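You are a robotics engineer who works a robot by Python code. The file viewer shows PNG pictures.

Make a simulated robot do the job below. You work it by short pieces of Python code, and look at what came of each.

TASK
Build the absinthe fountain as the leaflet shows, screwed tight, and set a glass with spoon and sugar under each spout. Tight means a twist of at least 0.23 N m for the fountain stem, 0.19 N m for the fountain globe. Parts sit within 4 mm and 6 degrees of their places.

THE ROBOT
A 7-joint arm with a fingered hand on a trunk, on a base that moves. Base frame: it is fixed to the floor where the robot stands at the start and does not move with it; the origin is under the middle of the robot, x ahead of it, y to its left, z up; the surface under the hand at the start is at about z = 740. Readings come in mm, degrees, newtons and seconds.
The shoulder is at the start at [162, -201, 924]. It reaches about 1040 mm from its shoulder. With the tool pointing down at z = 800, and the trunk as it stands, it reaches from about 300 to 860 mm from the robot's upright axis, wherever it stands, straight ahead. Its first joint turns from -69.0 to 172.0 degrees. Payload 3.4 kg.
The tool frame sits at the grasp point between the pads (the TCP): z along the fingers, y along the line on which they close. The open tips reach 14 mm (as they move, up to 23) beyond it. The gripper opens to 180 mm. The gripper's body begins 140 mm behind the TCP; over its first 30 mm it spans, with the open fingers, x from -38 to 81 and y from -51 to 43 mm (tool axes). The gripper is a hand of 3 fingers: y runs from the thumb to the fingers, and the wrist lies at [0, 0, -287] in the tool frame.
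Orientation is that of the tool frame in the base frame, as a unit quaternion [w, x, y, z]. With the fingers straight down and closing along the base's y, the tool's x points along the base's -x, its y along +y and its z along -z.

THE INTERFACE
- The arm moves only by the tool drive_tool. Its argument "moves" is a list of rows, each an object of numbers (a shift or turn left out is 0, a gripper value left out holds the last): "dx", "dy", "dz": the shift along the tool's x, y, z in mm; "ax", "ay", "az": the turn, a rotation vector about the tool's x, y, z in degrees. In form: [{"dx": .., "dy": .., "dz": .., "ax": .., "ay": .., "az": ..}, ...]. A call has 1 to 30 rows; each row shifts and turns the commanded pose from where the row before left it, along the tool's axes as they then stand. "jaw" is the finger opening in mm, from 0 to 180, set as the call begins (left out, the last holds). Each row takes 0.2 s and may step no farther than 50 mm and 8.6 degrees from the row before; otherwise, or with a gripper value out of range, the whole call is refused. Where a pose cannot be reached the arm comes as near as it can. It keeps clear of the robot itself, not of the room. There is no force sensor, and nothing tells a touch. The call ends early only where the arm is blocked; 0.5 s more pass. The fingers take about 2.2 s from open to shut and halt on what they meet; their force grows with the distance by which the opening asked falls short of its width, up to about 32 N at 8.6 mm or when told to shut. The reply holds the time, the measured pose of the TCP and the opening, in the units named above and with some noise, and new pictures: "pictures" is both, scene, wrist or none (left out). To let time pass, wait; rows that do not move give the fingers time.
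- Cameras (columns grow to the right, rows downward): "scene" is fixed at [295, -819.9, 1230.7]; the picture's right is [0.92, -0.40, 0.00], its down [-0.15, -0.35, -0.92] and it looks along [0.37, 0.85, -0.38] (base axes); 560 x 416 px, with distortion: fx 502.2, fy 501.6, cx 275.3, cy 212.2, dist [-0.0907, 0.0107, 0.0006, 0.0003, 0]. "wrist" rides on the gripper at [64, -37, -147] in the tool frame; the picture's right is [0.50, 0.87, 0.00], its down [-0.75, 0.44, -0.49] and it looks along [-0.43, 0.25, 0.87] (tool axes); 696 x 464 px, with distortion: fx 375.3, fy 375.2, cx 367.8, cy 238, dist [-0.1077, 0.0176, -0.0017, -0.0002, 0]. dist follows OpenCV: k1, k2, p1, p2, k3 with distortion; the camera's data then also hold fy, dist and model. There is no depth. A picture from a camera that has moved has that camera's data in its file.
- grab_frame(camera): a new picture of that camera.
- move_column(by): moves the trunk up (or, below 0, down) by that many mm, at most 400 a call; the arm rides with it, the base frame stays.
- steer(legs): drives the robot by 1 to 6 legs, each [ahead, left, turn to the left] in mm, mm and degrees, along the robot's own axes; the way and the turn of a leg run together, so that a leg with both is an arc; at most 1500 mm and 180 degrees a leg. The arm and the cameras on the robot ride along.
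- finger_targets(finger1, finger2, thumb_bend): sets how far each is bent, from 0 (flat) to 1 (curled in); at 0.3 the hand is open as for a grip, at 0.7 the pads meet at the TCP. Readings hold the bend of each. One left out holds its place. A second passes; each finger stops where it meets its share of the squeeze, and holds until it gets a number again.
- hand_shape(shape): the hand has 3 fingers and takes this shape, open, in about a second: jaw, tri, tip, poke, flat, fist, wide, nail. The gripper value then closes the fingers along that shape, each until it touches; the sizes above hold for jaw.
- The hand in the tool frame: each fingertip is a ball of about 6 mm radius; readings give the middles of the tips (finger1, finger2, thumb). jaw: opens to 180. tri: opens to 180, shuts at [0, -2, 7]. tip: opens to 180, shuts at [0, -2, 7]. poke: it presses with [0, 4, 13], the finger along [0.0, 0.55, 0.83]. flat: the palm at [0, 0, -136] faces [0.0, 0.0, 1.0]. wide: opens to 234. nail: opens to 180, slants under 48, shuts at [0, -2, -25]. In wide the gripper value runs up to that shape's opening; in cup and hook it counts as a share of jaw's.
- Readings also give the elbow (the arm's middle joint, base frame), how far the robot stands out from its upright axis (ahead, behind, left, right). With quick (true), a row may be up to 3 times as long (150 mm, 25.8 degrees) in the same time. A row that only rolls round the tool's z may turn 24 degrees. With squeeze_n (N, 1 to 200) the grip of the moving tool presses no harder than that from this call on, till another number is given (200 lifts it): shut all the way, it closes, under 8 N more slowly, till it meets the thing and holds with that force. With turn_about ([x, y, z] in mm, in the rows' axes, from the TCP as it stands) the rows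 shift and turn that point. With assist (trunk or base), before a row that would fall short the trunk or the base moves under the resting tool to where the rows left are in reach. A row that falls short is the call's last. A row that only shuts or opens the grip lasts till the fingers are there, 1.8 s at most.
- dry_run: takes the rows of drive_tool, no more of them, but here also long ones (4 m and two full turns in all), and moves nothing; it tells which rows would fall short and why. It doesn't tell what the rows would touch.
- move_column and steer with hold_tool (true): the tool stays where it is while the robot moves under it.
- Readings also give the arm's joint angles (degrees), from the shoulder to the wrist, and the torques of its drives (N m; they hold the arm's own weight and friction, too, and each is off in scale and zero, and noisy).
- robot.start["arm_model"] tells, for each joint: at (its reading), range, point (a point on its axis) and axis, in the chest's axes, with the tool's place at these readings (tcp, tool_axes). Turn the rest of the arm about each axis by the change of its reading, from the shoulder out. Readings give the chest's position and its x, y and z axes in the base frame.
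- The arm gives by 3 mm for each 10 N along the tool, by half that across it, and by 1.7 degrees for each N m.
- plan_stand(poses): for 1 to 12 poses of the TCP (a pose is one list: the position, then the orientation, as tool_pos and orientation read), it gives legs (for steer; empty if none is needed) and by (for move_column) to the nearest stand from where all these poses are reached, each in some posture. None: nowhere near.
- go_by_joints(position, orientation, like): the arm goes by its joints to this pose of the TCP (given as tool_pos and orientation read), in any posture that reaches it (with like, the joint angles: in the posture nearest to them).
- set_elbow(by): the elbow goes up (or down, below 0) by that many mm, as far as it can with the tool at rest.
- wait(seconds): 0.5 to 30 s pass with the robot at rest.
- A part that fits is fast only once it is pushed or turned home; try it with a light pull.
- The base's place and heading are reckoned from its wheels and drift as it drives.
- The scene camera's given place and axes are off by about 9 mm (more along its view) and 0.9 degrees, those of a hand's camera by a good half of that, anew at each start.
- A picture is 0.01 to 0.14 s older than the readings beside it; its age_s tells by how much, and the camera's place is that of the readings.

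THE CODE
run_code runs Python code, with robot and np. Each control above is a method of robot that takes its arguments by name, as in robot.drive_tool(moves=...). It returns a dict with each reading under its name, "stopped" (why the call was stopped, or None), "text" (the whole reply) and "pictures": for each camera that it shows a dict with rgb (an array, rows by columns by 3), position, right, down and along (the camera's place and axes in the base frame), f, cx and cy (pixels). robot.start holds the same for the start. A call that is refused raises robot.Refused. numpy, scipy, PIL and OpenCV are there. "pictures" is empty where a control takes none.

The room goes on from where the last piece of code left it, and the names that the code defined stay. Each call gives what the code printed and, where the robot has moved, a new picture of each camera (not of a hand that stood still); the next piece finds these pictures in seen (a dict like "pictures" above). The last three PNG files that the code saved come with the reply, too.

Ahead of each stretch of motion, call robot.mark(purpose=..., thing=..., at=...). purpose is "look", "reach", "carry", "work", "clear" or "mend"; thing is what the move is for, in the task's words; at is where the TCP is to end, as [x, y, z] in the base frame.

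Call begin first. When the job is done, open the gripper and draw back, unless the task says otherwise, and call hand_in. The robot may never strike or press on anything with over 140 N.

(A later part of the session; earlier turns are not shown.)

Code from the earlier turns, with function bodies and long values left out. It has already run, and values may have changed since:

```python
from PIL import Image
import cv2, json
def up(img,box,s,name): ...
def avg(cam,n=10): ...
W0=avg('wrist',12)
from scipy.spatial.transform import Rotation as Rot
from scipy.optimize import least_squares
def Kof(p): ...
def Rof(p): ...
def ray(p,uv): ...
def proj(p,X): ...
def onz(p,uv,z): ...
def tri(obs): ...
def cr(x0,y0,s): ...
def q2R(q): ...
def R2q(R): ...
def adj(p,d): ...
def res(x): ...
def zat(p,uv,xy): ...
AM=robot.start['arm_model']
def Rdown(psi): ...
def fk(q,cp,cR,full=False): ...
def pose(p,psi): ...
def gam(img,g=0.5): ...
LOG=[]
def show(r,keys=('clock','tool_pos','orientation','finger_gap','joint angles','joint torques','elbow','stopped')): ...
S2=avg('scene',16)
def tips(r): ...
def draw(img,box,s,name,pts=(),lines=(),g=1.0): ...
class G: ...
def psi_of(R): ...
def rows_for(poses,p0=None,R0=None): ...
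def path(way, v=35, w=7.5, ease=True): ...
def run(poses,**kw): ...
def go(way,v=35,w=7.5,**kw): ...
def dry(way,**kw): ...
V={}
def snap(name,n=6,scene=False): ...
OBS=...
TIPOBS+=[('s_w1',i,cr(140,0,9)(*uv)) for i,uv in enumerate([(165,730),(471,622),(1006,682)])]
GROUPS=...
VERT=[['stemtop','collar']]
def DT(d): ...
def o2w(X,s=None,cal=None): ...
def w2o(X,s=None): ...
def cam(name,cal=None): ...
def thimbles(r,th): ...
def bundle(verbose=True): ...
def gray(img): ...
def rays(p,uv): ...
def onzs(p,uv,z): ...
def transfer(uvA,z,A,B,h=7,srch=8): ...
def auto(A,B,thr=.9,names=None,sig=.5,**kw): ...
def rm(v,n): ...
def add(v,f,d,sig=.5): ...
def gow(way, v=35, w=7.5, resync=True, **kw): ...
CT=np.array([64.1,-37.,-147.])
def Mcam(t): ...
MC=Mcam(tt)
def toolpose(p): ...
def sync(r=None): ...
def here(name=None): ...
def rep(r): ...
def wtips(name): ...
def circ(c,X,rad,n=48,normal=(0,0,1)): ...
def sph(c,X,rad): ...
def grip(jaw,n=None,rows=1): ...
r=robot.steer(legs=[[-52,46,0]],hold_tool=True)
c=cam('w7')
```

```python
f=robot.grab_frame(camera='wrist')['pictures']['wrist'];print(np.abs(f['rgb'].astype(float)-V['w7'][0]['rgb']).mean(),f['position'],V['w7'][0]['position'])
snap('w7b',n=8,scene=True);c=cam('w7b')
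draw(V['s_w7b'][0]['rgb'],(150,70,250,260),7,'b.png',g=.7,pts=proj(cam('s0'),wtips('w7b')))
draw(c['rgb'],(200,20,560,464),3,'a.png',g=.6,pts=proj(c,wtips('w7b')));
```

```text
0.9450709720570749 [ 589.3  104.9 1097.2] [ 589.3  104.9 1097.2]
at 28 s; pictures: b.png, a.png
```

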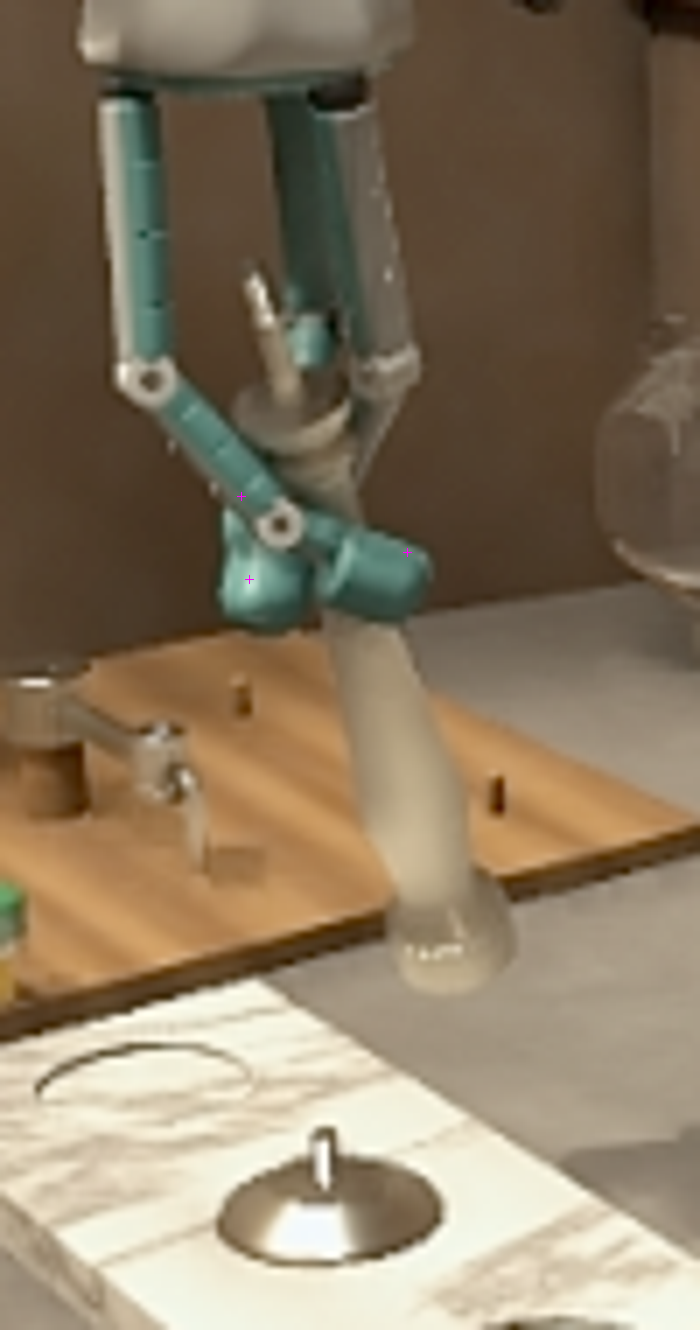

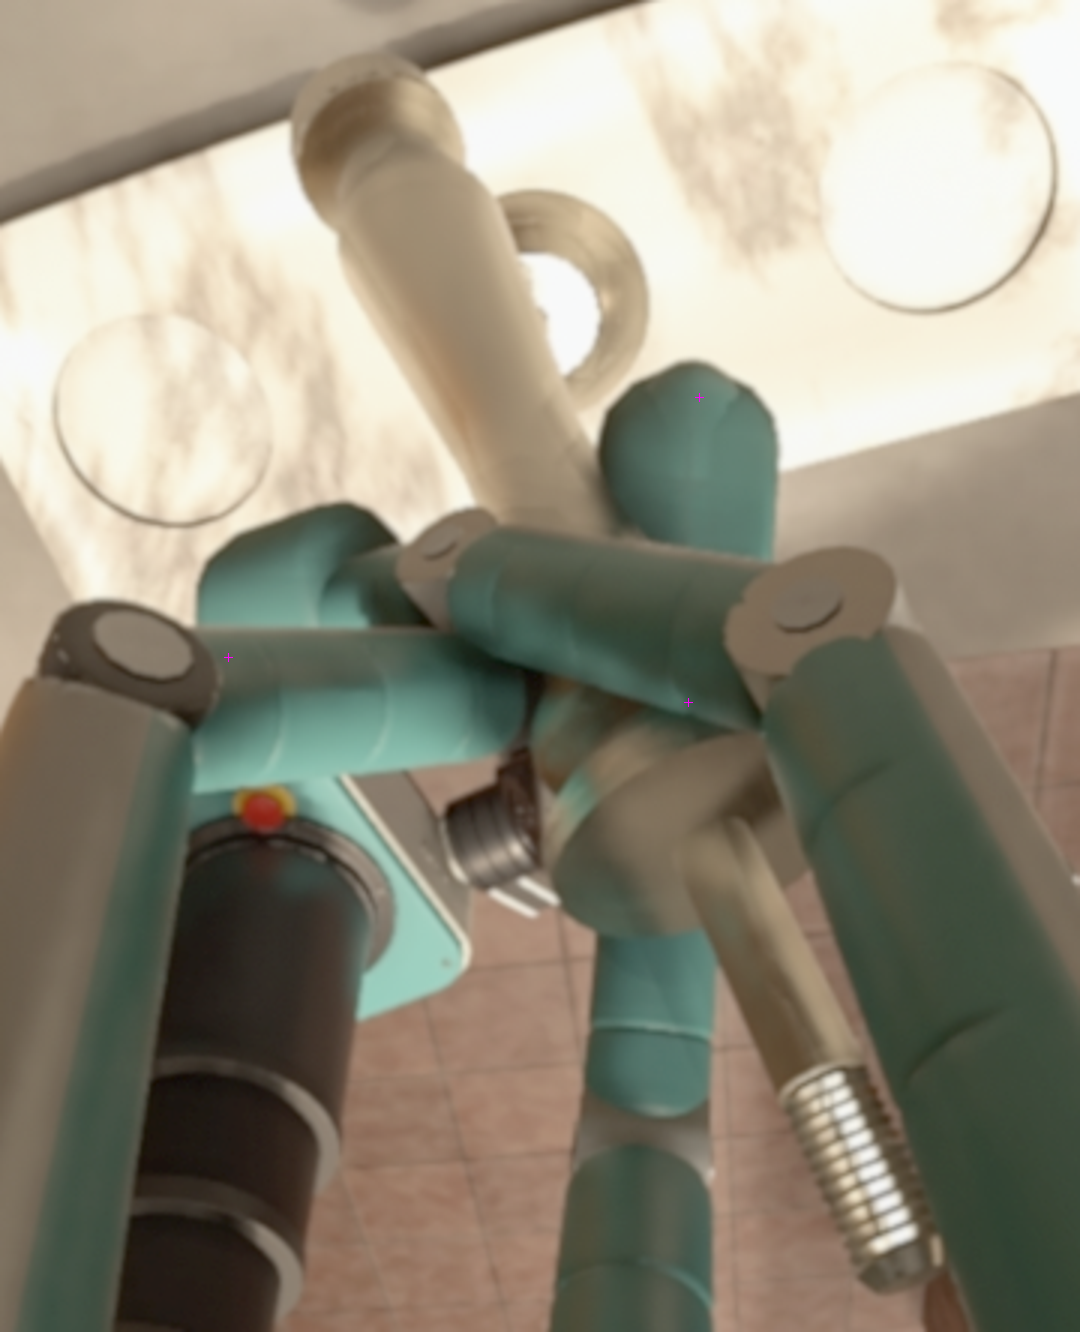

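```python
from scipy.spatial import cKDTree
from scipy.ndimage import map_coordinates, gaussian_filter1d
def frame(ax):
    z=np.array(ax,float);z/=np.linalg.norm(z);x=np.cross([0,1,0],z);x/=np.linalg.norm(x);return np.array([x,np.cross(z,x),z]).T
def dense(prof,step=1.0):
    prof=np.array(prof,float);s=np.r_[0,np.cumsum(np.linalg.norm(np.diff(prof,axis=0),axis=1))]
    u=np.unique(np.r_[np.arange(0,s[-1],step),s]);return u,s
def sil(c,prof,O,ax,spacing=1.5,SS=6):
    # silhouette of a body of revolution: returns profile parameter (fractional vertex index), angle, uv, normal
    prof=np.array(prof,float);u,s=dense(prof,.7);idx=np.interp(u,s,np.arange(len(s)))
    th=np.linspace(0,2*np.pi,180,endpoint=False);I,T=np.meshgrid(idx,th,indexing='ij')
    uv=proj(c,bodypts(prof,I.ravel(),T.ravel(),O,ax)).reshape(len(idx),len(th),2)
    lo=np.floor(uv.reshape(-1,2).min(0))-3;hi=np.ceil(uv.reshape(-1,2).max(0))+3
    m=np.zeros(((hi-lo)[::-1]*SS).astype(int),np.uint8)
    for i in range(len(idx)-1):
        cv2.fillConvexPoly(m,cv2.convexHull(((uv[i:i+2].reshape(-1,2)-lo)*SS).round().astype(np.int32)),255)
    ct=max(cv2.findContours(m,cv2.RETR_EXTERNAL,cv2.CHAIN_APPROX_NONE)[0],key=len)[:,0].astype(float)
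    sm=gaussian_filter1d(ct,SS,axis=0,mode='wrap');tg=np.roll(sm,-1,0)-np.roll(sm,1,0);tg/=np.linalg.norm(tg,axis=1)[:,None]+1e-9
    k=np.arange(0,len(ct),int(spacing*SS));p=ct[k]/SS+lo;n=np.c_[-tg[k,1],tg[k,0]]
    j=cKDTree(uv.reshape(-1,2)).query(p+n*.0)[1]
    return I.ravel()[j],T.ravel()[j],uv.reshape(-1,2)[j],n
def bodypts(prof,I,T,O,ax):
    prof=np.array(prof,float);k=np.arange(len(prof));h=np.interp(I,k,prof[:,0]);r=np.interp(I,k,prof[:,1])
    return np.array(O)+np.c_[r*np.cos(T),r*np.sin(T),h]@frame(ax).T
def ring(c,prof,i,O,ax,n=90):
    T=np.linspace(0,2*np.pi,n,endpoint=False);I=np.full(n,float(i));uv=proj(c,bodypts(prof,I,T,O,ax))
    tg=np.roll(uv,-1,0)-np.roll(uv,1,0);tg/=np.linalg.norm(tg,axis=1)[:,None];return I,T,uv,np.c_[-tg[:,1],tg[:,0]]
def esearch(img,uv,n,R=3,line=False):
    s=np.arange(-R-2,R+2.01,.25);t=np.c_[-n[:,1],n[:,0]];val=0
    im=img.astype(float)
    for k in(-1,0,1):
        q=uv[:,None]+s[None,:,None]*n[:,None]+k*t[:,None]*.8
        val=val+np.stack([map_coordinates(im[...,ch],[q[...,1],q[...,0]],order=1,mode='nearest') for ch in range(3)],-1)/3
    if line: g=np.maximum(gaussian_filter1d(val.mean(2),3.5,axis=1,order=2)*16,0)
    else: g=np.linalg.norm(gaussian_filter1d(val,2.2,axis=1,order=1),axis=2)*4
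    w=g*np.exp(-.5*(s/(R*.8))**2)*(np.abs(s)<=R);j=w.argmax(1);off=np.zeros(len(uv));ok=np.ones(len(uv),bool)
    for a in range(len(uv)):
        b=j[a]
        for _ in range(4):
            if b+1<len(s)-1 and g[a,b+1]>g[a,b]: b+=1
            elif b>1 and g[a,b-1]>g[a,b]: b-=1
        b=min(max(b,1),len(s)-2);y0,y1,y2=g[a,b-1:b+2];den=y0-2*y1+y2
        ok[a]=y1>=max(y0,y2) and den<0;off[a]=s[b]+(.25*.5*(y0-y2)/den if ok[a] else 0);j[a]=b
    H,W=img.shape[:2];ok&=(uv[:,0]>3)&(uv[:,0]<W-4)&(uv[:,1]>3)&(uv[:,1]<H-4)
    return off,g[np.arange(len(uv)),j]*ok
def tealmask(img,d=5):
    a=img.astype(float);m=((a[...,1]>a[...,0]*1.08)&(a[...,2]>a[...,0]*.9)).astype(np.uint8)
    return cv2.dilate(cv2.morphologyEx(m,cv2.MORPH_OPEN,np.ones((2,2))),np.ones((2*d+1,2*d+1)))>0
def fitrev(items,model,x0,sig0,Rs=(5,3,2,1.5),gmin=4,show_=None,teal=True,quiet=False):
    # items: (view, what, keep) what: 'sil' or ring index; keep(I,T,uv)->bool ; model(x)->(prof,O,ax)
    x=np.array(x0,float);x0=x.copy();cams={v:cam(v) for v,_,_ in items};tm={v:tealmask(cams[v]['rgb'],2 if v[0]=='s' else 4) for v in cams}
    for R in Rs:
        prof,O,ax=model(x);D=[]
        for v,what,keep in items:
            c=cams[v];line=isinstance(what,tuple)
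            I,T,uv,n=sil(c,prof,O,ax) if what=='sil' else ring(c,prof,what[0] if line else what,O,ax)
            off,g=esearch(c['rgb'],uv,n,R,line);k=g>gmin
            if teal: k&=~tm[v][np.clip(uv[:,1],0,tm[v].shape[0]-1).astype(int),np.clip(uv[:,0],0,tm[v].shape[1]-1).astype(int)]
            if keep: k&=keep(I,T,uv)
            D.append((v,I[k],T[k],(uv+off[:,None]*n)[k],n[k],np.minimum(g[k]/12,1)))
        def res(x):
            prof,O,ax=model(x)
            return np.concatenate([((proj(cams[v],bodypts(prof,I,T,O,ax))-e)*n).sum(1)*w/.5 for v,I,T,e,n,w in D if len(I)]+[(x-x0)/sig0])
        o=least_squares(res,x,loss='cauchy',f_scale=1.0);x=o.x
    sd=np.sqrt(np.diag(np.linalg.pinv(o.jac.T@o.jac)))
    if not quiet: print('fit',x,'+-',sd,'rms px %.2f'%(np.sqrt(np.mean(o.fun**2))*.5),[len(d[1]) for d in D])
    if show_:
        prof,O,ax=model(x);ims=[]
        for v in cams:
            L=[];E=np.concatenate([d[3] for d in D if d[0]==v])
            for v2,what,_ in items:
                if v2==v: L.append((sil(cams[v],prof,O,ax) if what=='sil' else ring(cams[v],prof,what[0] if isinstance(what,tuple) else what,O,ax))[2])
            A=np.concatenate(L);H,W=cams[v]['rgb'].shape[:2];lo=np.maximum(A.min(0)-12,0).astype(int);hi=np.minimum(A.max(0)+12,[W,H]).astype(int)
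            s=int(max(1,min(10,800/(hi[1]-lo[1]),(1500/len(cams))/(hi[0]-lo[0]))))
            im=draw(cams[v]['rgb'],(*lo,*hi),s,None,lines=L,g=.7)
            for e in E: cv2.circle(im,tuple(((e-lo+.5)*s-.5).round().astype(int).tolist()),1,(255,0,0),-1)
            ims.append(im)
        Hh=max(i.shape[0] for i in ims);Image.fromarray(np.hstack([np.pad(i,((0,Hh-i.shape[0]),(0,4),(0,0))) for i in ims])).save(show_)
    return x
add('w7',cr(150,0,3),{'marb_fl':(55,326),'marb_nr':(1292,434),'tray_nr':(85,625)})
auto('w6','w7',sig=.3)
up_=np.array([0,0,1.])
def footm(x): return [(0,x[3]),(x[4],x[3]),(x[6],x[5])],x[:3],up_
xf=fitrev([('w1',1,None),('w1',2,None),('w2',1,None),('w2',2,None),('s0','sil',lambda I,T,uv:np.abs(uv[:,0]-196)>3)],footm,[518.5,107,754.7,34.5,1.5,19,11],np.array([5,5,.3,3,1.5,3,3]),show_='a.png')
```

```text
cup1 [107.35 196.7 ] d [-0.87  0.92] 0.98 
cup2 [ 57.29 216.08] d [-0.37  0.8 ] 0.98 
fit [518.46 106.51 754.93  33.81   1.31  18.36  12.42] +- [0.06 0.05 0.31 0.06 0.64 0.05 0.62] rms px 0.16 [90, 90, 90, 90, 40]
at 28 s; pictures: a.png
```

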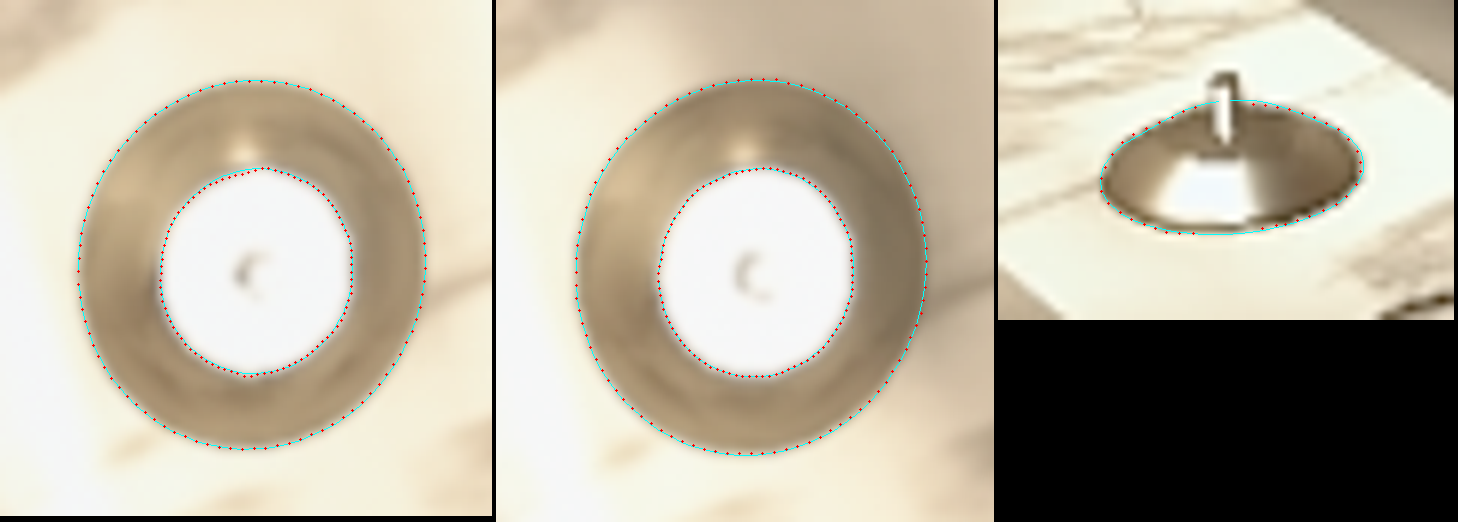

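```python
def obs_circle(v,name,X,rad,line=False,keep=None,sig=.25,rs=1.0,show_=None,Rs=(5,3,2,1.5),gmin=4):
    x=fitrev([(v,(0,) if line else 0,keep)],lambda x:([(0,x[2]),(1,x[2])],[x[0],x[1],X[2]],up_),[X[0],X[1],rad],np.array([6,6,rs]),quiet=True,show_=show_,Rs=Rs,gmin=gmin)
    print(v,name,x);rm(v,name);OBS.append((v,name,tuple(proj(cam(v),[x[0],x[1],X[2]])[0]),sig));return x
F=[518.46,106.51,756.2]
for v in['w1','w2']: obs_circle(v,'foot',F,33.8)
obs_circle('w6','foot',F,33.8,keep=lambda I,T,uv:uv[:,1]<140,show_='a.png')
obs_circle('w7','foot',F,33.8,keep=lambda I,T,uv:(uv[:,0]>374)&(uv[:,1]<148),rs=.2,sig=.4)
obs_circle('w0','foot',F,33.8,keep=lambda I,T,uv:(uv[:,0]>160)|(uv[:,1]>190),rs=.2,sig=.4)
obs_circle('w5','foot',F,33.8,keep=lambda I,T,uv:(uv[:,0]>640),rs=.2,sig=.5)
OBS.append(('s0','foot',tuple(proj(cam('s0'),F)[0]),.4))
u=np.array([-.2565,.9665,0]);RL=np.array([518.46,106.51,754.7])+115*u;RR=RL-230*u
for v in['w1','w2','w0','w3','w4','w7']: obs_circle(v,'recL',RL,35,line=True,rs=3,sig=.4,show_='b.png',gmin=2)
for v in['w3','w6','w7']: obs_circle(v,'recR',RR,35,line=True,rs=3,sig=.4,show_='c.png',gmin=2)
```

```text
w1 foot [518.5  106.5   33.79]
w2 foot [518.47 106.35  33.84]
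w6 foot [518.12 104.49  33.86]
w7 foot [516.87 105.86  33.82]
w0 foot [519.21 105.64  33.97]
w5 foot [515.16 107.1   35.48]
w1 recL [488.43 222.75  34.01]
w2 recL [488.41 222.7   34.11]
w0 recL [488.84 222.64  33.6 ]
w3 recL [490.11 222.56  34.59]
w4 recL [489.72 220.85  34.05]
w7 recL [487.07 222.16  34.05]
w3 recR [549.49 -10.47  34.26]
w6 recR [548.57 -11.35  34.21]
w7 recR [547.36 -10.23  34.27]
at 28 s; pictures: a.png, b.png, c.png
```

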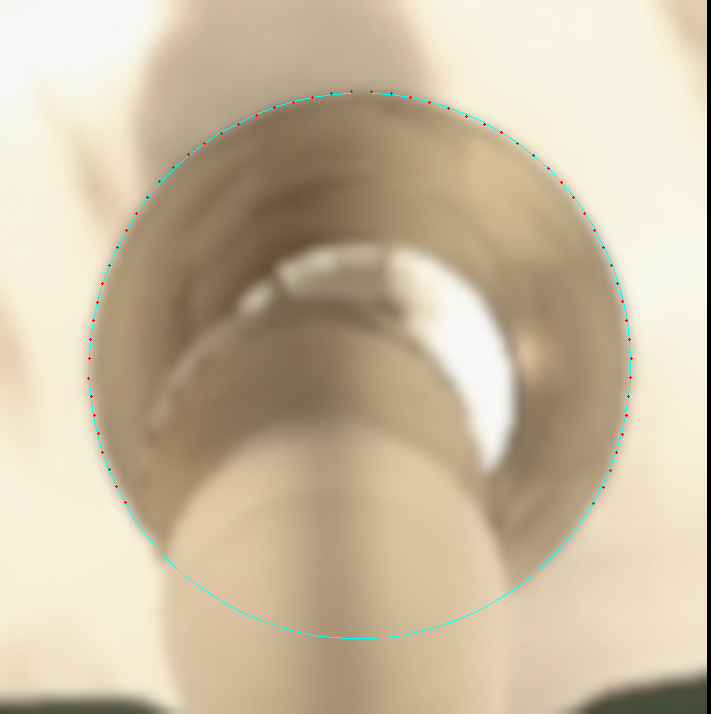

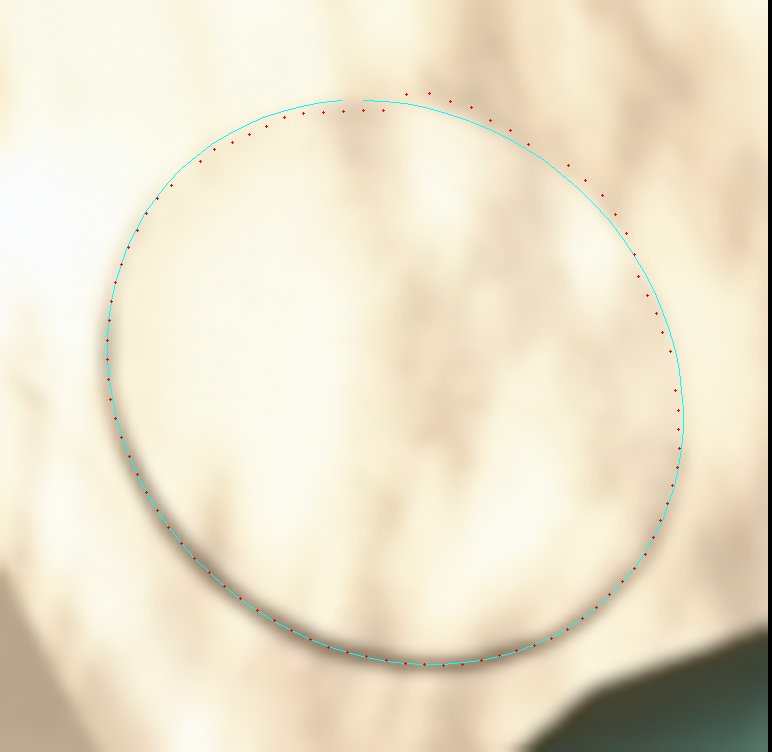

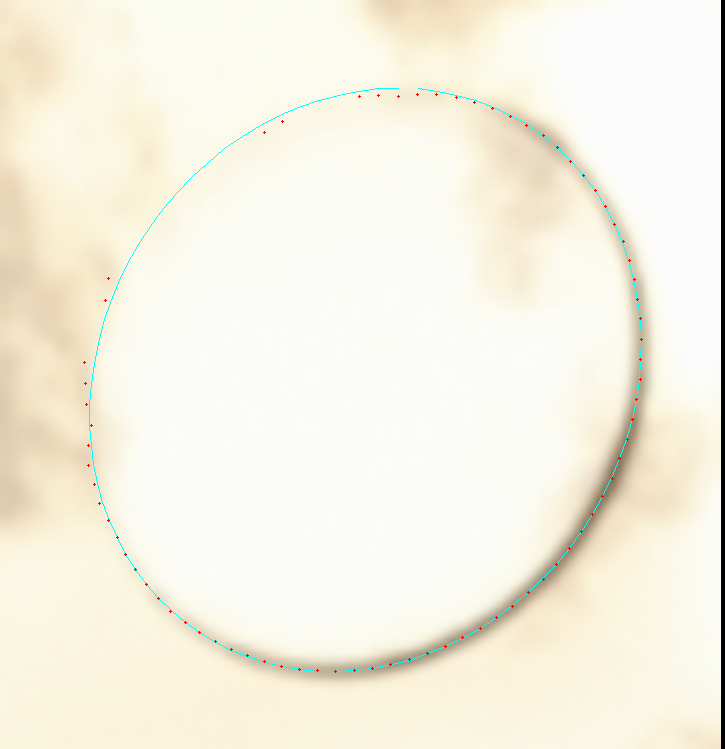

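```python
rm('w5','foot')
G.L['foot']=np.array(F);G.L['recL']=np.array([488.4,222.7,754.7]);G.L['recR']=np.array([548.5,-10,754.7])
GROUPS[0]+=['recL','recR'];VERT.append(['foot','stud'])
import inspect
VSIG=np.array([.7,.7,.7,.05,.05,.05])
def bundle(verbose=True,only=None):
    OB=OBS
    names=sorted({o[1] for o in OB});stands=sorted({V[o[0]][1] for o in OB}-{0});vs=sorted({o[0] for o in OB if o[0][0]=='w'})
    for s in stands: G.cal['drift'].setdefault(s,np.zeros(3))
    for n in names:
        if n not in G.L:
            ob=[(cam(o[0]),o[2]) for o in OB if o[1]==n]
            G.L[n]=tri(ob)[0] if len(ob)>1 else onz(*ob[0],760)
    byv={}
    for o in OB: byv.setdefault(o[0],[]).append(o)
    def unpack(x):
        cal=dict(s=x[:6],w=x[6:12],th=x[12:14],drift={0:np.zeros(3)},view={});i=14
        for s in stands: cal['drift'][s]=x[i:i+3];i+=3
        for v in vs: cal['view'][v]=x[i:i+6];i+=6
        return cal,dict(zip(names,x[i:].reshape(-1,3)))
    L0={n:G.L[n].copy() for n in names}
    def res(x,detail=False):
        cal,L=unpack(x);r=[];det=[]
        for v,os in byv.items():
            e=proj(cam(v,cal),[L[o[1]] for o in os])-[o[2] for o in os];r.append((e/np.array([o[3] for o in os])[:,None]).ravel())
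            if detail: det+=[(v,o[1],ee) for o,ee in zip(os,e)]
        sc=adj(S2,cal['s']);cache={}
        for v,i,uv in TIPOBS:
            if v not in cache: cache[v]=proj(sc,o2w(thimbles(V[v][2],cal['th']),V[v][1],cal))
            e=cache[v][i]-uv;r.append(e/.7)
            if detail: det.append((v,'tip%d'%i,e))
        r+=[cal['s'][:3]/7,cal['s'][3:]/.7,cal['w'][:3]/3.5,cal['w'][3:]/.4,(cal['th']-[7,-2])/[3,1.5]]
        for X,uv in WTIP: r.append((proj(adj(TOOLCAM,cal['w']),X)[0]-uv)/.8)
        for s in stands: r.append(cal['drift'][s]/[20,20,2])
        for v in vs: r.append(cal['view'][v]/VSIG)
        for g in GROUPS:
            z=np.array([L[k][2] for k in g if k in L]);r.append((z-z.mean())/.3)
        for g in VERT:
            z=np.array([L[k][:2] for k in g if k in L]);r.append((z-z.mean(0)).ravel()/.3)
        r.append(np.concatenate([(L[n]-L0[n])/200 for n in names]))
        return det if detail else np.concatenate(r)
    x0=np.concatenate([G.cal['s'],G.cal['w'],G.cal['th']]+[G.cal['drift'][s] for s in stands]+[G.cal['view'].get(v,np.zeros(6)) for v in vs]+[G.L[n] for n in names])
    o=least_squares(res,x0,loss='soft_l1',f_scale=1.5,x_scale='jac',max_nfev=25)
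    dr=dict(G.cal['drift']);G.cal,L=unpack(o.x);dr.update(G.cal['drift']);G.cal['drift']=dr;G.L.update(L)
    sd=np.sqrt(np.diag(np.linalg.pinv(o.jac.T@o.jac)));sc,sL=unpack(sd)
    print('cost %.1f'%o.cost,'n',len(o.fun),'scene',G.cal['s'],'\nwrist',G.cal['w'],'+-',sc['w'],'\ndrift',G.cal['drift'])
    if verbose:
        print({v:G.cal['view'][v][:3] for v in vs})
    for n in (names if verbose else (only or [])): print(' ',n,L[n],'+-',sL[n])
    print('big:',[(v,n,e.round(1).tolist()) for v,n,e in res(o.x,True) if np.abs(e).max()>1.0])
TOOLCAM=dict(W0);TOOLCAM['position']=CT;TOOLCAM['right'],TOOLCAM['down'],TOOLCAM['along']=MC.T
# tip-ball centres seen in w4b (thumb, finger1), read off the overlay
o4=cr(250,90,4)
WTIP=[(np.array([0.2,-31.2,6.8]),o4(262,353)),(np.array([26.6,16.3,6.7]),o4(775,358))]
bundle()
```

```text
cost 50.8 n 399 scene [ 2.88  1.8  11.39 -0.81 -0.49 -0.03] 
wrist [-3.41  1.8   5.06  0.52 -0.47  0.01] +- [0.33 0.38 1.15 0.08 0.08 0.12] 
drift {0: array([0., 0., 0.]), 1: array([ 1.38, -0.35,  0.36]), 2: array([ 2.5, -1. ,  0.4])}
{'w0': array([0.08, 0.36, 0.13]), 'w1': array([-0.34, -0.24, -0.36]), 'w2': array([-0.2 , -0.28, -0.35]), 'w3': array([ 0.59, -0.83,  0.57]), 'w4': array([-0.48,  0.3 ,  0.14]), 'w6': array([-0.52,  0.08,  0.13]), 'w7': array([ 0.  ,  0.04, -0.08])}
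  collar [733.5  230.32 934.23] +- [0.84 1.03 1.26]
  cup1 [464.8  374.72 767.69] +- [0.73 0.89 1.45]
  cup2 [446.5  442.08 767.7 ] +- [0.82 1.01 1.46]
  foot [518.45 105.41 757.75] +- [0.68 0.79 1.47]
  hubtop [516.4  513.61 806.15] +- [1.01 1.21 1.59]
  lidknob [421.94 581.46 790.04] +- [1.07 1.45 1.69]
  marb_fl [542.11 293.32 755.98] +- [0.69 0.84 1.37]
  marb_fr [628.21 -48.26 756.03] +- [1.08 1.25 1.37]
  marb_nl [406.07 258.22 755.75] +- [0.7  0.79 1.38]
  marb_nr [494.82 -83.4  755.86] +- [1.05 1.12 1.37]
  pin1 [675.48 442.32 760.62] +- [1.01 1.19 1.68]
  pin2 [611.59 600.92 760.67] +- [1.33 1.52 1.69]
  recL [488.73 222.2  755.79] +- [0.64 0.76 1.35]
  recR [548.88 -11.16 755.89] +- [0.89 1.   1.38]
  stemtop [733.18 230.59 976.67] +- [0.84 1.02 1.21]
  stud [518.31 105.82 782.42] +- [0.7  0.81 1.7 ]
  tablecorner [306.66 715.04 732.18] +- [1.37 1.97 2.  ]
  tapA [460.15 327.34 783.42] +- [0.7  0.84 1.48]
  tapB [342.42 640.02 767.73] +- [1.2  1.67 1.82]
  tray_fl [660.4  730.33 746.23] +- [1.53 1.78 1.6 ]
  tray_fr [748.74 399.57 746.22] +- [1.07 1.2  1.58]
  tray_nr [439.37 316.74 746.07] +- [0.7  0.83 1.55]
  valveL [492.1  606.47 806.01] +- [1.13 1.39 1.54]
  valveR [540.99 420.78 806.05] +- [0.87 1.05 1.53]
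big: [('w0', 'pin1', [-0.1, 1.3]), ('w3', 'pin2', [0.2, -1.1]), ('s0', 'tip2', [0.9, 1.0])]
at 28 s; pictures: none, as the robot has not moved
```

```python
ZT=736.0
def stemprof(x): return [(0,x[0]-1),(1,x[0]),(x[1],x[0]),(x[2],x[3]),(x[4],x[3]),(x[5],x[6]),(x[7],x[8]),(x[9],x[10]),(178,x[11]),(182,x[12]),(187,x[12]),(188,11),(195,x[13]),(x[14],x[13]),(x[14]+.1,3.6),(x[15]-1,3.6),(x[15],2.6)]
xs0=np.array([18,15,24,11.5,30,55,14.3,85,13.2,140,9,9,12.5,16,198.2,240.7])
xs=fitrev([('s0','sil',lambda I,T,uv:(I<11)&~((uv[:,0]<268)&(uv[:,1]<168))),('w1','sil',None),('w2','sil',None),('w0','sil',lambda I,T,uv:(uv[:,0]>146)),('w3','sil',None)],lambda x:(stemprof(x[2:]),[x[0],x[1],ZT],up_),np.r_[733.3,230.4,xs0],np.r_[2,2,1.5,3,3,1.5,4,8,1.5,8,1.5,10,1,1,1.5,1,1.5,1.5],show_='a.png',Rs=(3,2,1.5),gmin=2)
SP=stemprof(xs[2:]);print(np.array(SP))
cw,cs=cam('w7b'),cam('s_w7b');aa=cr(200,20,3);bb=cr(150,70,7)
ball=tri([(cw,aa(378,143)),(cs,bb(450,930))]);top=tri([(cw,aa(897,1263)),(cs,bb(253,275))]);print(ball,top,np.linalg.norm(top[0]-ball[0]))
ax=top[0]-ball[0];ax/=np.linalg.norm(ax);O=ball[0]-ax*10
def stempose(x): return SP,x[:3],np.array([x[3],x[4],np.sqrt(1-x[3]**2-x[4]**2)])
xp=fitrev([('w7b','sil',lambda I,T,uv:(uv[:,1]<185)|((uv[:,1]>305)&(uv[:,0]<475))|(uv[:,1]>440)),('s_w7b','sil',lambda I,T,uv:(uv[:,1]>163))],stempose,np.r_[O,ax[:2]],np.array([4,4,4,.03,.03]),show_='b.png',gmin=3)
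print(np.degrees(np.arcsin(np.hypot(*xp[3:]))))
```

```text
fit [733.52 230.5   18.49  16.67  26.27  12.16  36.02  57.84  15.75  90.9   12.61 135.61   8.64   9.5   12.59  15.94 200.48 242.05] +- [ 0.05  0.04  0.08  0.94  2.51  0.46  4.3   1.56  0.13 11.23  1.05  2.72  0.18  0.23  0.17  0.07  0.22  0.39] rms px 0.47 [91, 173, 174, 160, 149]
[[  0.    17.49]
 [  1.    18.49]
 [ 16.67  18.49]
 [ 26.27  12.16]
 [ 36.02  12.16]
 [ 57.84  15.75]
 [ 90.9   12.61]
 [135.61   8.64]
 [178.     9.5 ]
 [182.    12.59]
 [187.    12.59]
 [188.    11.  ]
 [195.    15.94]
 [200.48  15.94]
 [200.58   3.6 ]
 [241.05   3.6 ]
 [242.05   2.6 ]]
(array([570.03, 139.48, 826.44]), [1.2, 1.2]) (array([ 507.86,   81.35, 1042.68]), [1.8, 1.8]) 232.3917266509937
fit [572.36 141.55 819.36  -0.27  -0.25] +- [0.08 0.06 0.09 0.   0.  ] rms px 0.61 [290, 71]
21.70604016159636
at 28 s; pictures: a.png, b.png
```

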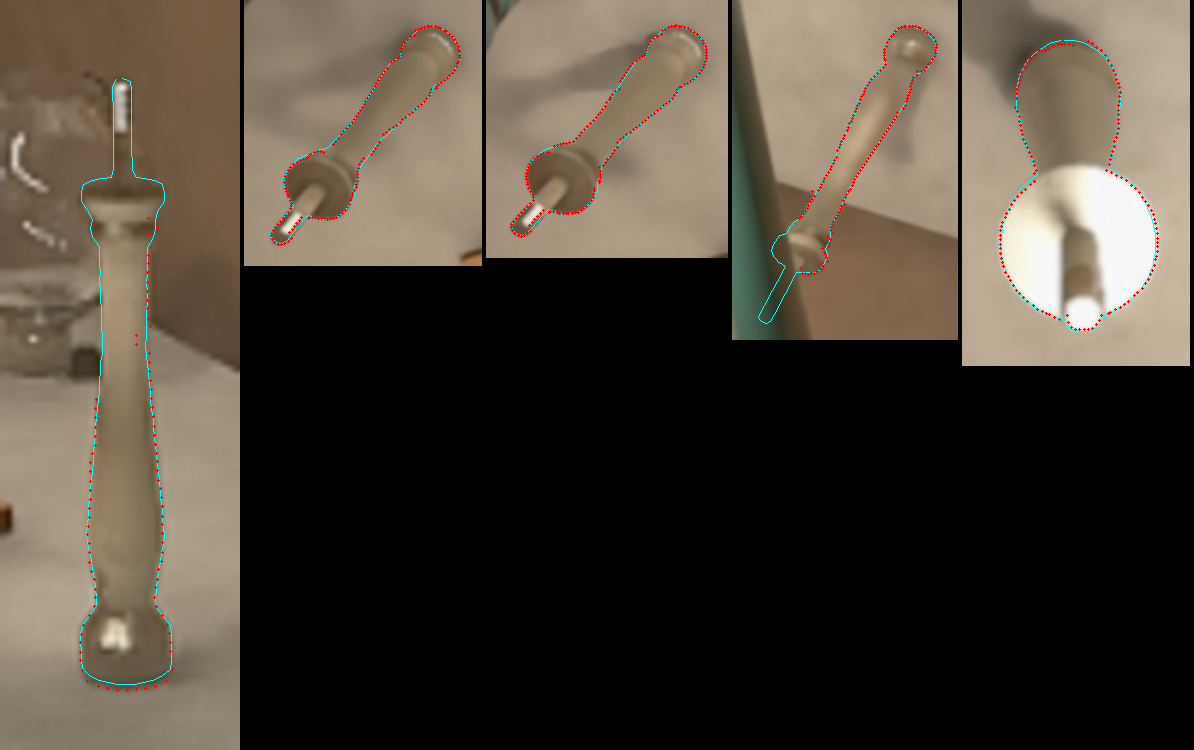

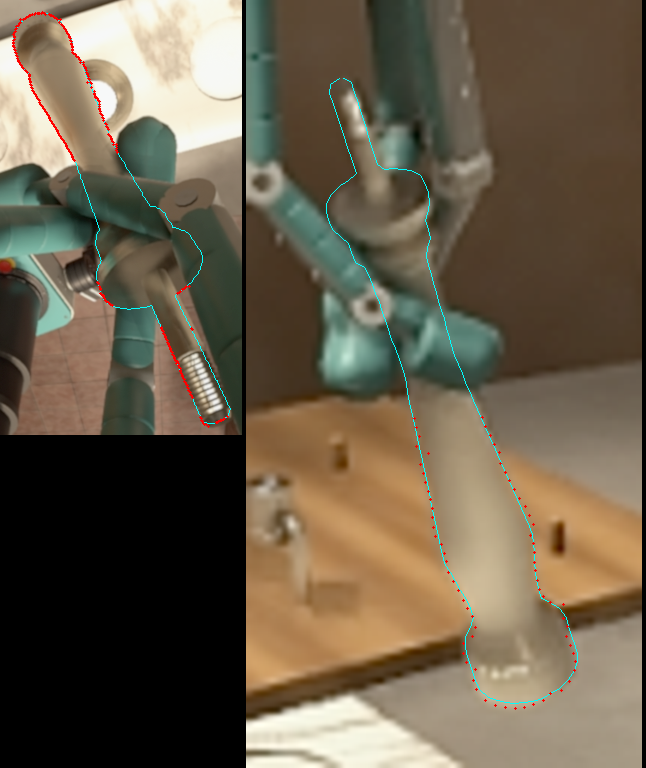

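```python
LO=np.array(AM['range'])[:,0];HI=np.array(AM['range'])[:,1]
def chest(r=None):
    r=r or G.r;return np.array(r['chest position']),np.array(r['chest axes']).T
def ik(p,R,q0,ch=None,wq=.02):
    cp,cR=ch or chest();q0=np.clip(q0,LO+.01,HI-.01)
    def res(q):
        P,RR=fk(q,cp,cR);return np.r_[P-p,Rot.from_matrix(R.T@RR).as_rotvec(degrees=True)*4,(q-q0)*wq]
    o=least_squares(res,q0,bounds=(LO,HI),max_nfev=60);return o.x,np.linalg.norm(o.fun[:6]),fk(o.x,cp,cR,True)[2][3][0]
def inhand(name,O,ax):
    p,R=here(name);return R.T@(np.array(O)-p),R.T@np.array(ax)
_,O,ax=stempose(xp);Oh,Ah=inhand('w7b',O,ax);print(Oh,Ah)
def align(R,Ah,spin=0,target=up_):
    a=R@Ah;v=np.cross(a,target);s=np.linalg.norm(v)
    R1=Rot.from_rotvec(v/max(s,1e-9)*np.arctan2(s,a@target)).as_matrix()@R
    return Rot.from_euler('z',-spin,degrees=True).as_matrix()@R1
p0,R0=here('w7b');q=np.array(G.r['joint angles']);STUD=np.array([518.45,105.45,782.4])
for sp in range(0,260,20):
    R=align(R0,Ah,sp);p=STUD-R@Oh;q,e,el=ik(w2o(p),R,q);print(sp,p,q.round(0),'%.1f'%e,el.round(0))
```

```text
[ 27.19 -57.01 130.87] [-0.1   0.35 -0.93]
0 [503.9  106.98 926.97] [  88.   77.  -78.  121.  102. -115. -166.] 0.0 [ 363. -118. 1171.]
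20 [505.3  111.86 926.97] [  88.   78.  -78.  116.  106. -112. -150.] 0.0 [ 357. -123. 1173.]
40 [508.29 115.98 926.97] [  88.   80.  -78.  114.  110. -108. -135.] 0.0 [ 346. -134. 1175.]
60 [512.5  118.82 926.97] [  88.   84.  -77.  113.  113. -102. -120.] 0.0 [ 328. -148. 1178.]
80 [517.43 120.05 926.97] [  88.   88.  -77.  114.  114.  -96. -104.] 0.0 [ 304. -164. 1181.]
100 [522.48 119.52 926.97] [ 88.  93. -78. 117. 113. -88. -87.] 0.0 [ 275. -181. 1184.]
120 [527.05 117.29 926.97] [ 87.  98. -78. 122. 110. -81. -69.] 0.0 [ 244. -195. 1188.]
140 [530.58 113.63 926.97] [ 87. 103. -79. 128. 105. -74. -48.] 0.0 [ 214. -205. 1192.]
160 [532.65 108.99 926.97] [ 86. 106. -80. 135.  96. -69. -25.] 0.0 [ 191. -212. 1196.]
180 [533.   103.92 926.97] [ 85. 108. -81. 140.  86. -67.   1.] 0.0 [ 179. -214. 1198.]
200 [531.6   99.04 926.97] [ 170.  124. -146.  144.   67. -109.   17.] 2.3 [ 216. -143.  977.]
220 [528.61  94.92 926.97] [ 163.  113. -147.  144.   67. -104.   44.] 14.2 [ 230. -172. 1042.]
240 [524.4   92.08 926.97] [ 156.  101. -147.  144.   68. -101.   72.] 17.7 [ 258. -182. 1115.]
at 28 s; pictures: none, as the robot has not moved
```

```python
R=align(R0,Ah,20);p=STUD+[0,0,12]-R@Oh
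sync();Rw=DT(G.cal['drift'][G.stand])[0]
dry([(w2o(p),Rw.T@R)],v=15,w=3.5)
robot.mark(purpose='mend',thing='fountain stem',at=p.tolist())
r=gow([(p,R)],v=15,w=3.5)
snap('w8',n=8,scene=True)
p1,R1=here('w8');O=p1+R1@Oh;ax=R1@Ah;print(O,ax)
KW=lambda I,T,uv:(uv[:,1]<185)|((uv[:,1]>305)&(uv[:,0]<475))|(uv[:,1]>440)
xp=fitrev([('w8','sil',KW),('s_w8','sil',lambda I,T,uv:(I<6.7))],stempose,np.r_[O,ax[:2]],np.array([4,4,4,.03,.03]),show_='b.png',gmin=3)
```

```text
every row is in reach
fingertips at the last pose, as now bent (base frame): [[519.0, 150.0, 942.0], [527.0, 83.0, 945.0], [487.0, 98.0, 954.0]]
t 29.9 world [505.63 109.86 940.52] err [ 0.31 -2.01  1.55] psi -128.0 roterr [-0.11  0.02 -0.18] gap 0.0 
  q [86.9, 78.7, -74.3, 117.1, 107.7, -113.8, -149.4] tau [14.04, 2.17, 9.72, -0.17, -0.61, -0.47, -0.04] elbow [353.5, -117.8, 1178.9] 
  tips [[-24.5, -34.7, -14.0], [38.6, -0.6, -10.4], [-0.8, 26.0, -6.5]] 
[518.53 103.43 795.93] [0. 0. 1.]
fit [523.03 103.72 797.81  -0.01  -0.01] +- [0.15 0.09 0.07 0.   0.  ] rms px 0.79 [196, 87]
at 30 s; pictures: scene, wrist, b.png
```

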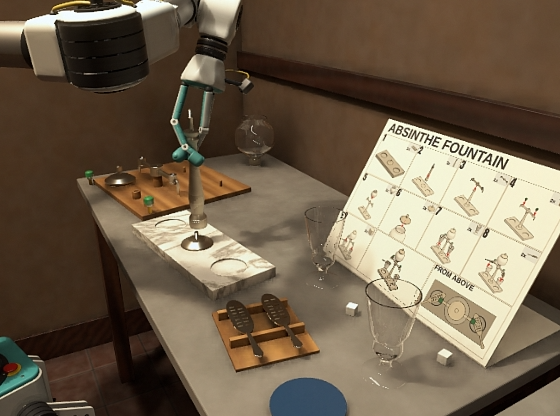

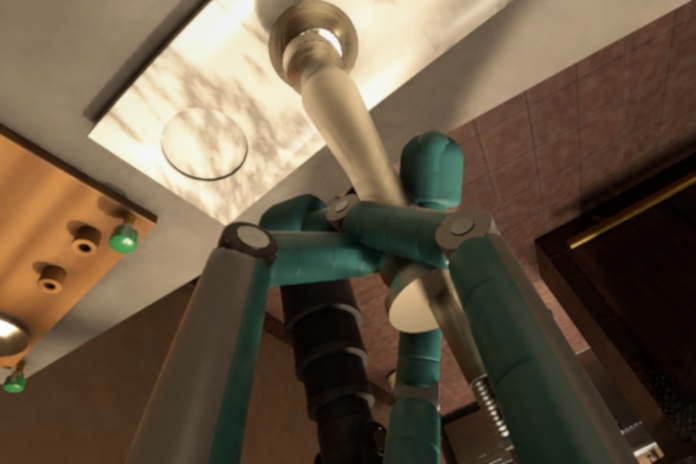

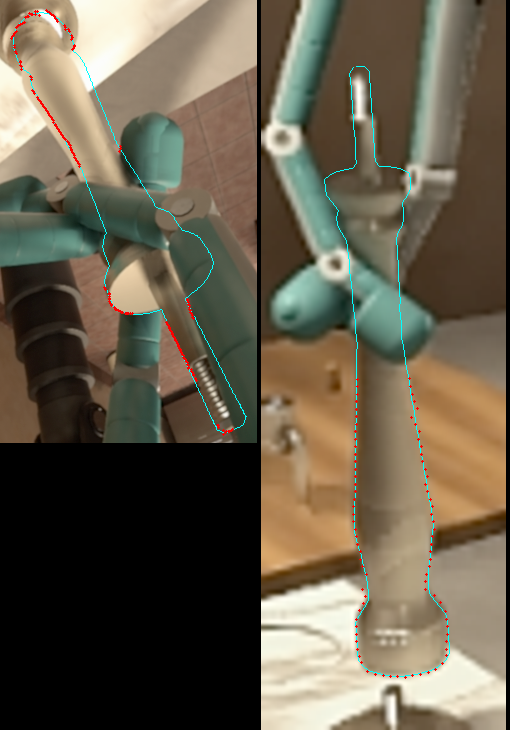

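```python
c=cam('w8')
draw(c['rgb'],(255,0,415,200),6,'a.png',g=.9,pts=proj(c,[STUD]))
draw(c['rgb'],(370,240,550,464),4,'b.png',g=.6)
draw(V['s_w8'][0]['rgb'],(165,100,230,258),7,'c.png',g=.7);
```

```text
at 30 s; pictures: a.png, b.png, c.png
```

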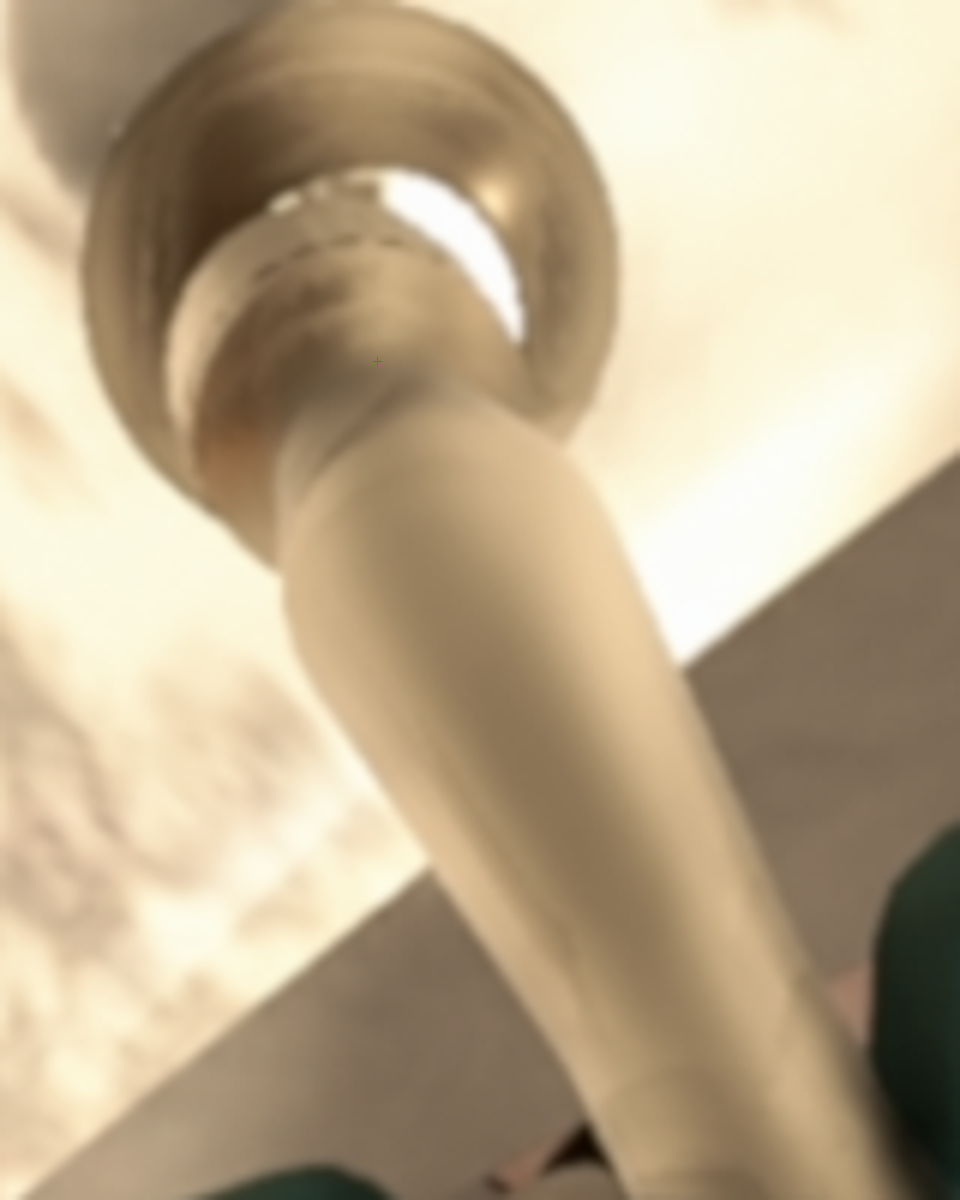

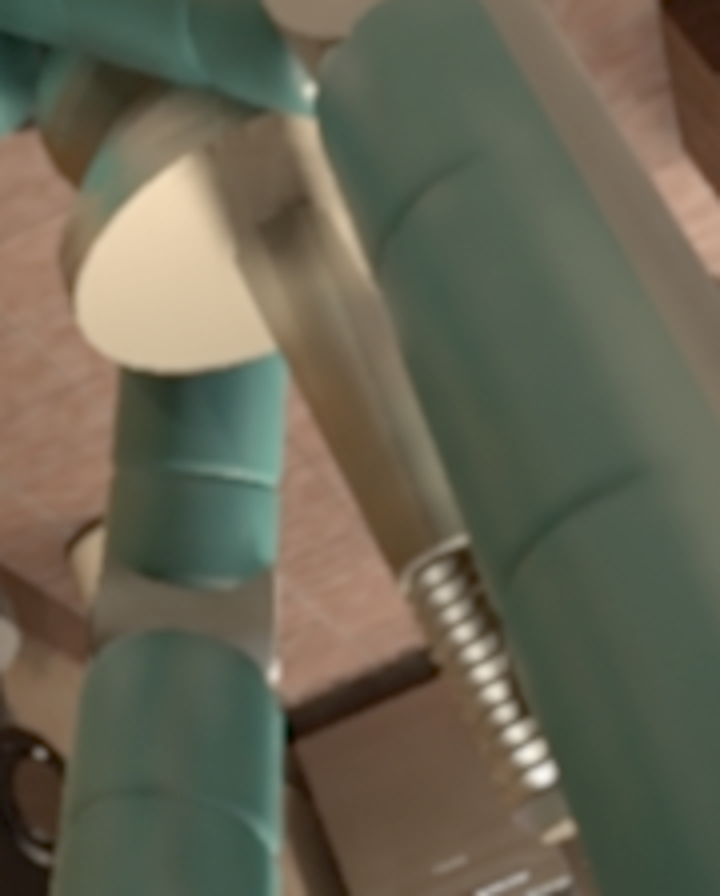

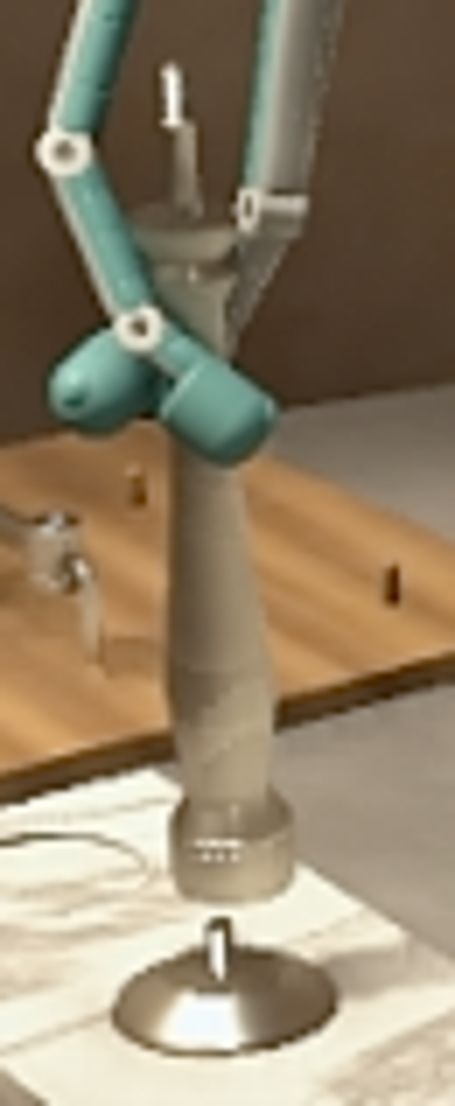

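```python
def fixview(v,sig=np.array([1.,1,1,.06,.06,.06])):
    os=[o for o in OBS if o[0]==v]
    def res(d):
        G.cal['view'][v]=d;return np.r_[((proj(cam(v),[G.L[o[1]] for o in os])-[o[2] for o in os])/np.array([o[3] for o in os])[:,None]).ravel(),d/sig]
    o=least_squares(res,np.zeros(6),loss='soft_l1');res(o.x);print(v,'view fix',o.x,'res',np.round(o.fun[:-6],1))
obs_circle('w8','foot',G.L['foot'],33.8,keep=lambda I,T,uv:uv[:,1]<68,rs=.2)
obs_circle('w8','recL',G.L['recL'],34.1,line=True,rs=.3,sig=.4,gmin=2)
auto('w7','w8',names=['marb_fl','cup1','cup2'],sig=.5)
fixview('w8')
cw,cs=cam('w8'),cam('s_w8')
ball=tri([(cw,cr(255,0,6)(345,380)),(cs,cr(165,100,7)(231,848))]);top=tri([(cw,cr(370,240,4)(565,820)),(cs,cr(165,100,7)(172,68))]);print(ball,top,np.linalg.norm(top[0]-ball[0]))
ax=top[0]-ball[0];ax/=np.linalg.norm(ax);O=ball[0]-ax*9
KW=lambda I,T,uv:(uv[:,1]<185)|((uv[:,1]>290)&(uv[:,1]<385)&(uv[:,0]<385+(uv[:,1]-240)*.62))
xp=fitrev([('w8','sil',KW),('s_w8','sil',lambda I,T,uv:(I<6.7))],stempose,np.r_[O,ax[:2]],np.array([3,3,3,.015,.015]),show_='b.png',gmin=3,Rs=(3,2,1.5))
print(np.degrees(xp[3:]))
```

```text
w8 foot [518.09 104.27  34.07]
w8 recL [487.79 221.32  34.16]
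marb_fl [ 88.15 135.76] d [1.89 1.01] 0.99 
cup1 [ 84.15 247.07] d [1.83 0.95] 1.00 
cup2 [ 49.85 285.04] d [1.92 0.95] 0.99 
w8 view fix [-1.29  0.01  0.03 -0.   -0.06  0.14] res [ 0.2  1.2  0.2 -0.1 -1.5 -0.7  0.1 -0.7 -0.5 -0.5]
(array([525.3 , 110.98, 803.61]), [1.2, 1.2]) (array([ 519.97,  102.59, 1037.18]), [1.7, 1.7]) 233.77869707941267
fit [525.62 111.35 796.51  -0.03  -0.04] +- [0.09 0.06 0.15 0.   0.  ] rms px 0.62 [277, 85]
[-1.64 -2.21]
at 30 s; pictures: b.png
```

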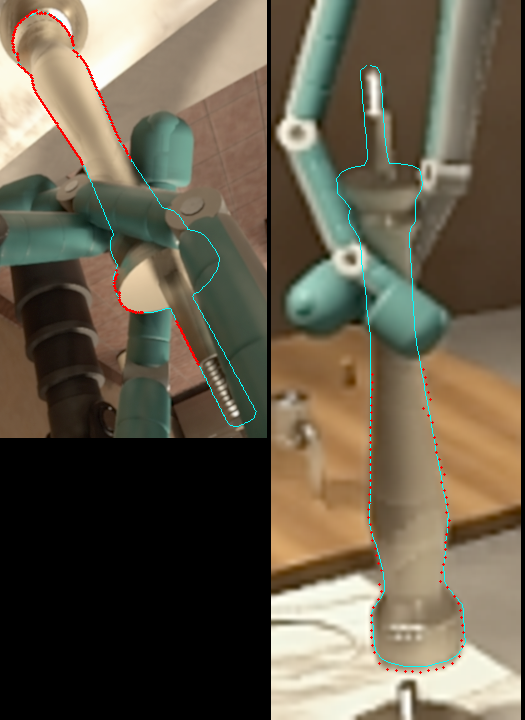

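```python
def rotto(a,b=up_):
    v=np.cross(a,b);s=np.linalg.norm(v);return Rot.from_rotvec(v/max(s,1e-9)*np.arctan2(s,np.dot(a,b))).as_matrix()
def Rz(d): return Rot.from_euler('z',d,degrees=True).as_matrix()
def moved(O,Onew,dR=np.eye(3)):
    p,R=here();return np.array(Onew)+dR@(p-np.array(O)),dR@R
def after(name0,name1,O,ax):
    Oh,Ah=inhand(name0,O,ax);p,R=here(name1);return p+R@Oh,R@Ah
_,O,ax=stempose(xp)
r=gow([moved(O,STUD+[0,0,5],Rz(-10)@rotto(ax))],v=10,w=4)
snap('w9',n=8,scene=True);G.cal['view']['w9']=G.cal['view']['w8'].copy()
O,ax=after('w8','w9',O,ax);print(O,ax)
obs_circle('w9','foot',G.L['foot'],33.8,keep=lambda I,T,uv:uv[:,1]<56,rs=.2)
obs_circle('w9','recL',G.L['recL'],34.1,line=True,rs=.3,sig=.4,gmin=2)
auto('w8','w9',names=['marb_fl','cup1','cup2'],sig=.5)
fixview('w9')
xp=fitrev([('w9','sil',KW),('s_w9','sil',lambda I,T,uv:(I<6.7)&(I>.5))],stempose,np.r_[O,ax[:2]],np.array([3,3,3,.015,.015]),show_='b.png',gmin=3,Rs=(4,3,2,1.5))
print(np.degrees(xp[3:]))
draw(V['s_w9'][0]['rgb'],(172,200,222,255),14,'c.png',g=.8);
```

```text
t 31.0 world [504.56 113.33 930.89] err [ 1.04  1.1  -0.98] psi -117.8 roterr [ 0.19  0.2  -0.04] gap 0.0 
  q [85.8, 78.2, -74.7, 114.8, 109.4, -113.0, -140.8] tau [14.56, 1.98, 10.1, -0.12, -0.33, -0.53, 0.06] elbow [354.2, -118.5, 1175.6] 
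  tips [[-24.5, -34.7, -14.0], [38.6, -0.6, -10.4], [-0.8, 26.0, -6.5]] 
[520.13 106.44 786.49] [-0.  0.  1.]
w9 foot [520.35 106.21  34.05]
w9 recL [490.67 223.11  33.98]
marb_fl [ 98.63 174.6 ] d [-3.02 -1.03] 0.99 
cup1 [116.84 279.96] d [-2.78 -0.51] 1.00 
cup2 [ 92.7  319.48] d [-2.76 -0.43] 0.95 
w9 view fix [ 0.15  0.31  1.23 -0.   -0.01  0.07] res [ 0.4  0.8  0.  -0.1 -1.5 -0.3  0.2 -0.7 -0.2 -0.4]
fit [518.18 106.09 786.77   0.    -0.  ] +- [0.1  0.05 0.14 0.   0.  ] rms px 0.59 [270, 76]
[ 0.05 -0.18]
at 31 s; pictures: scene, wrist, b.png, c.png
```

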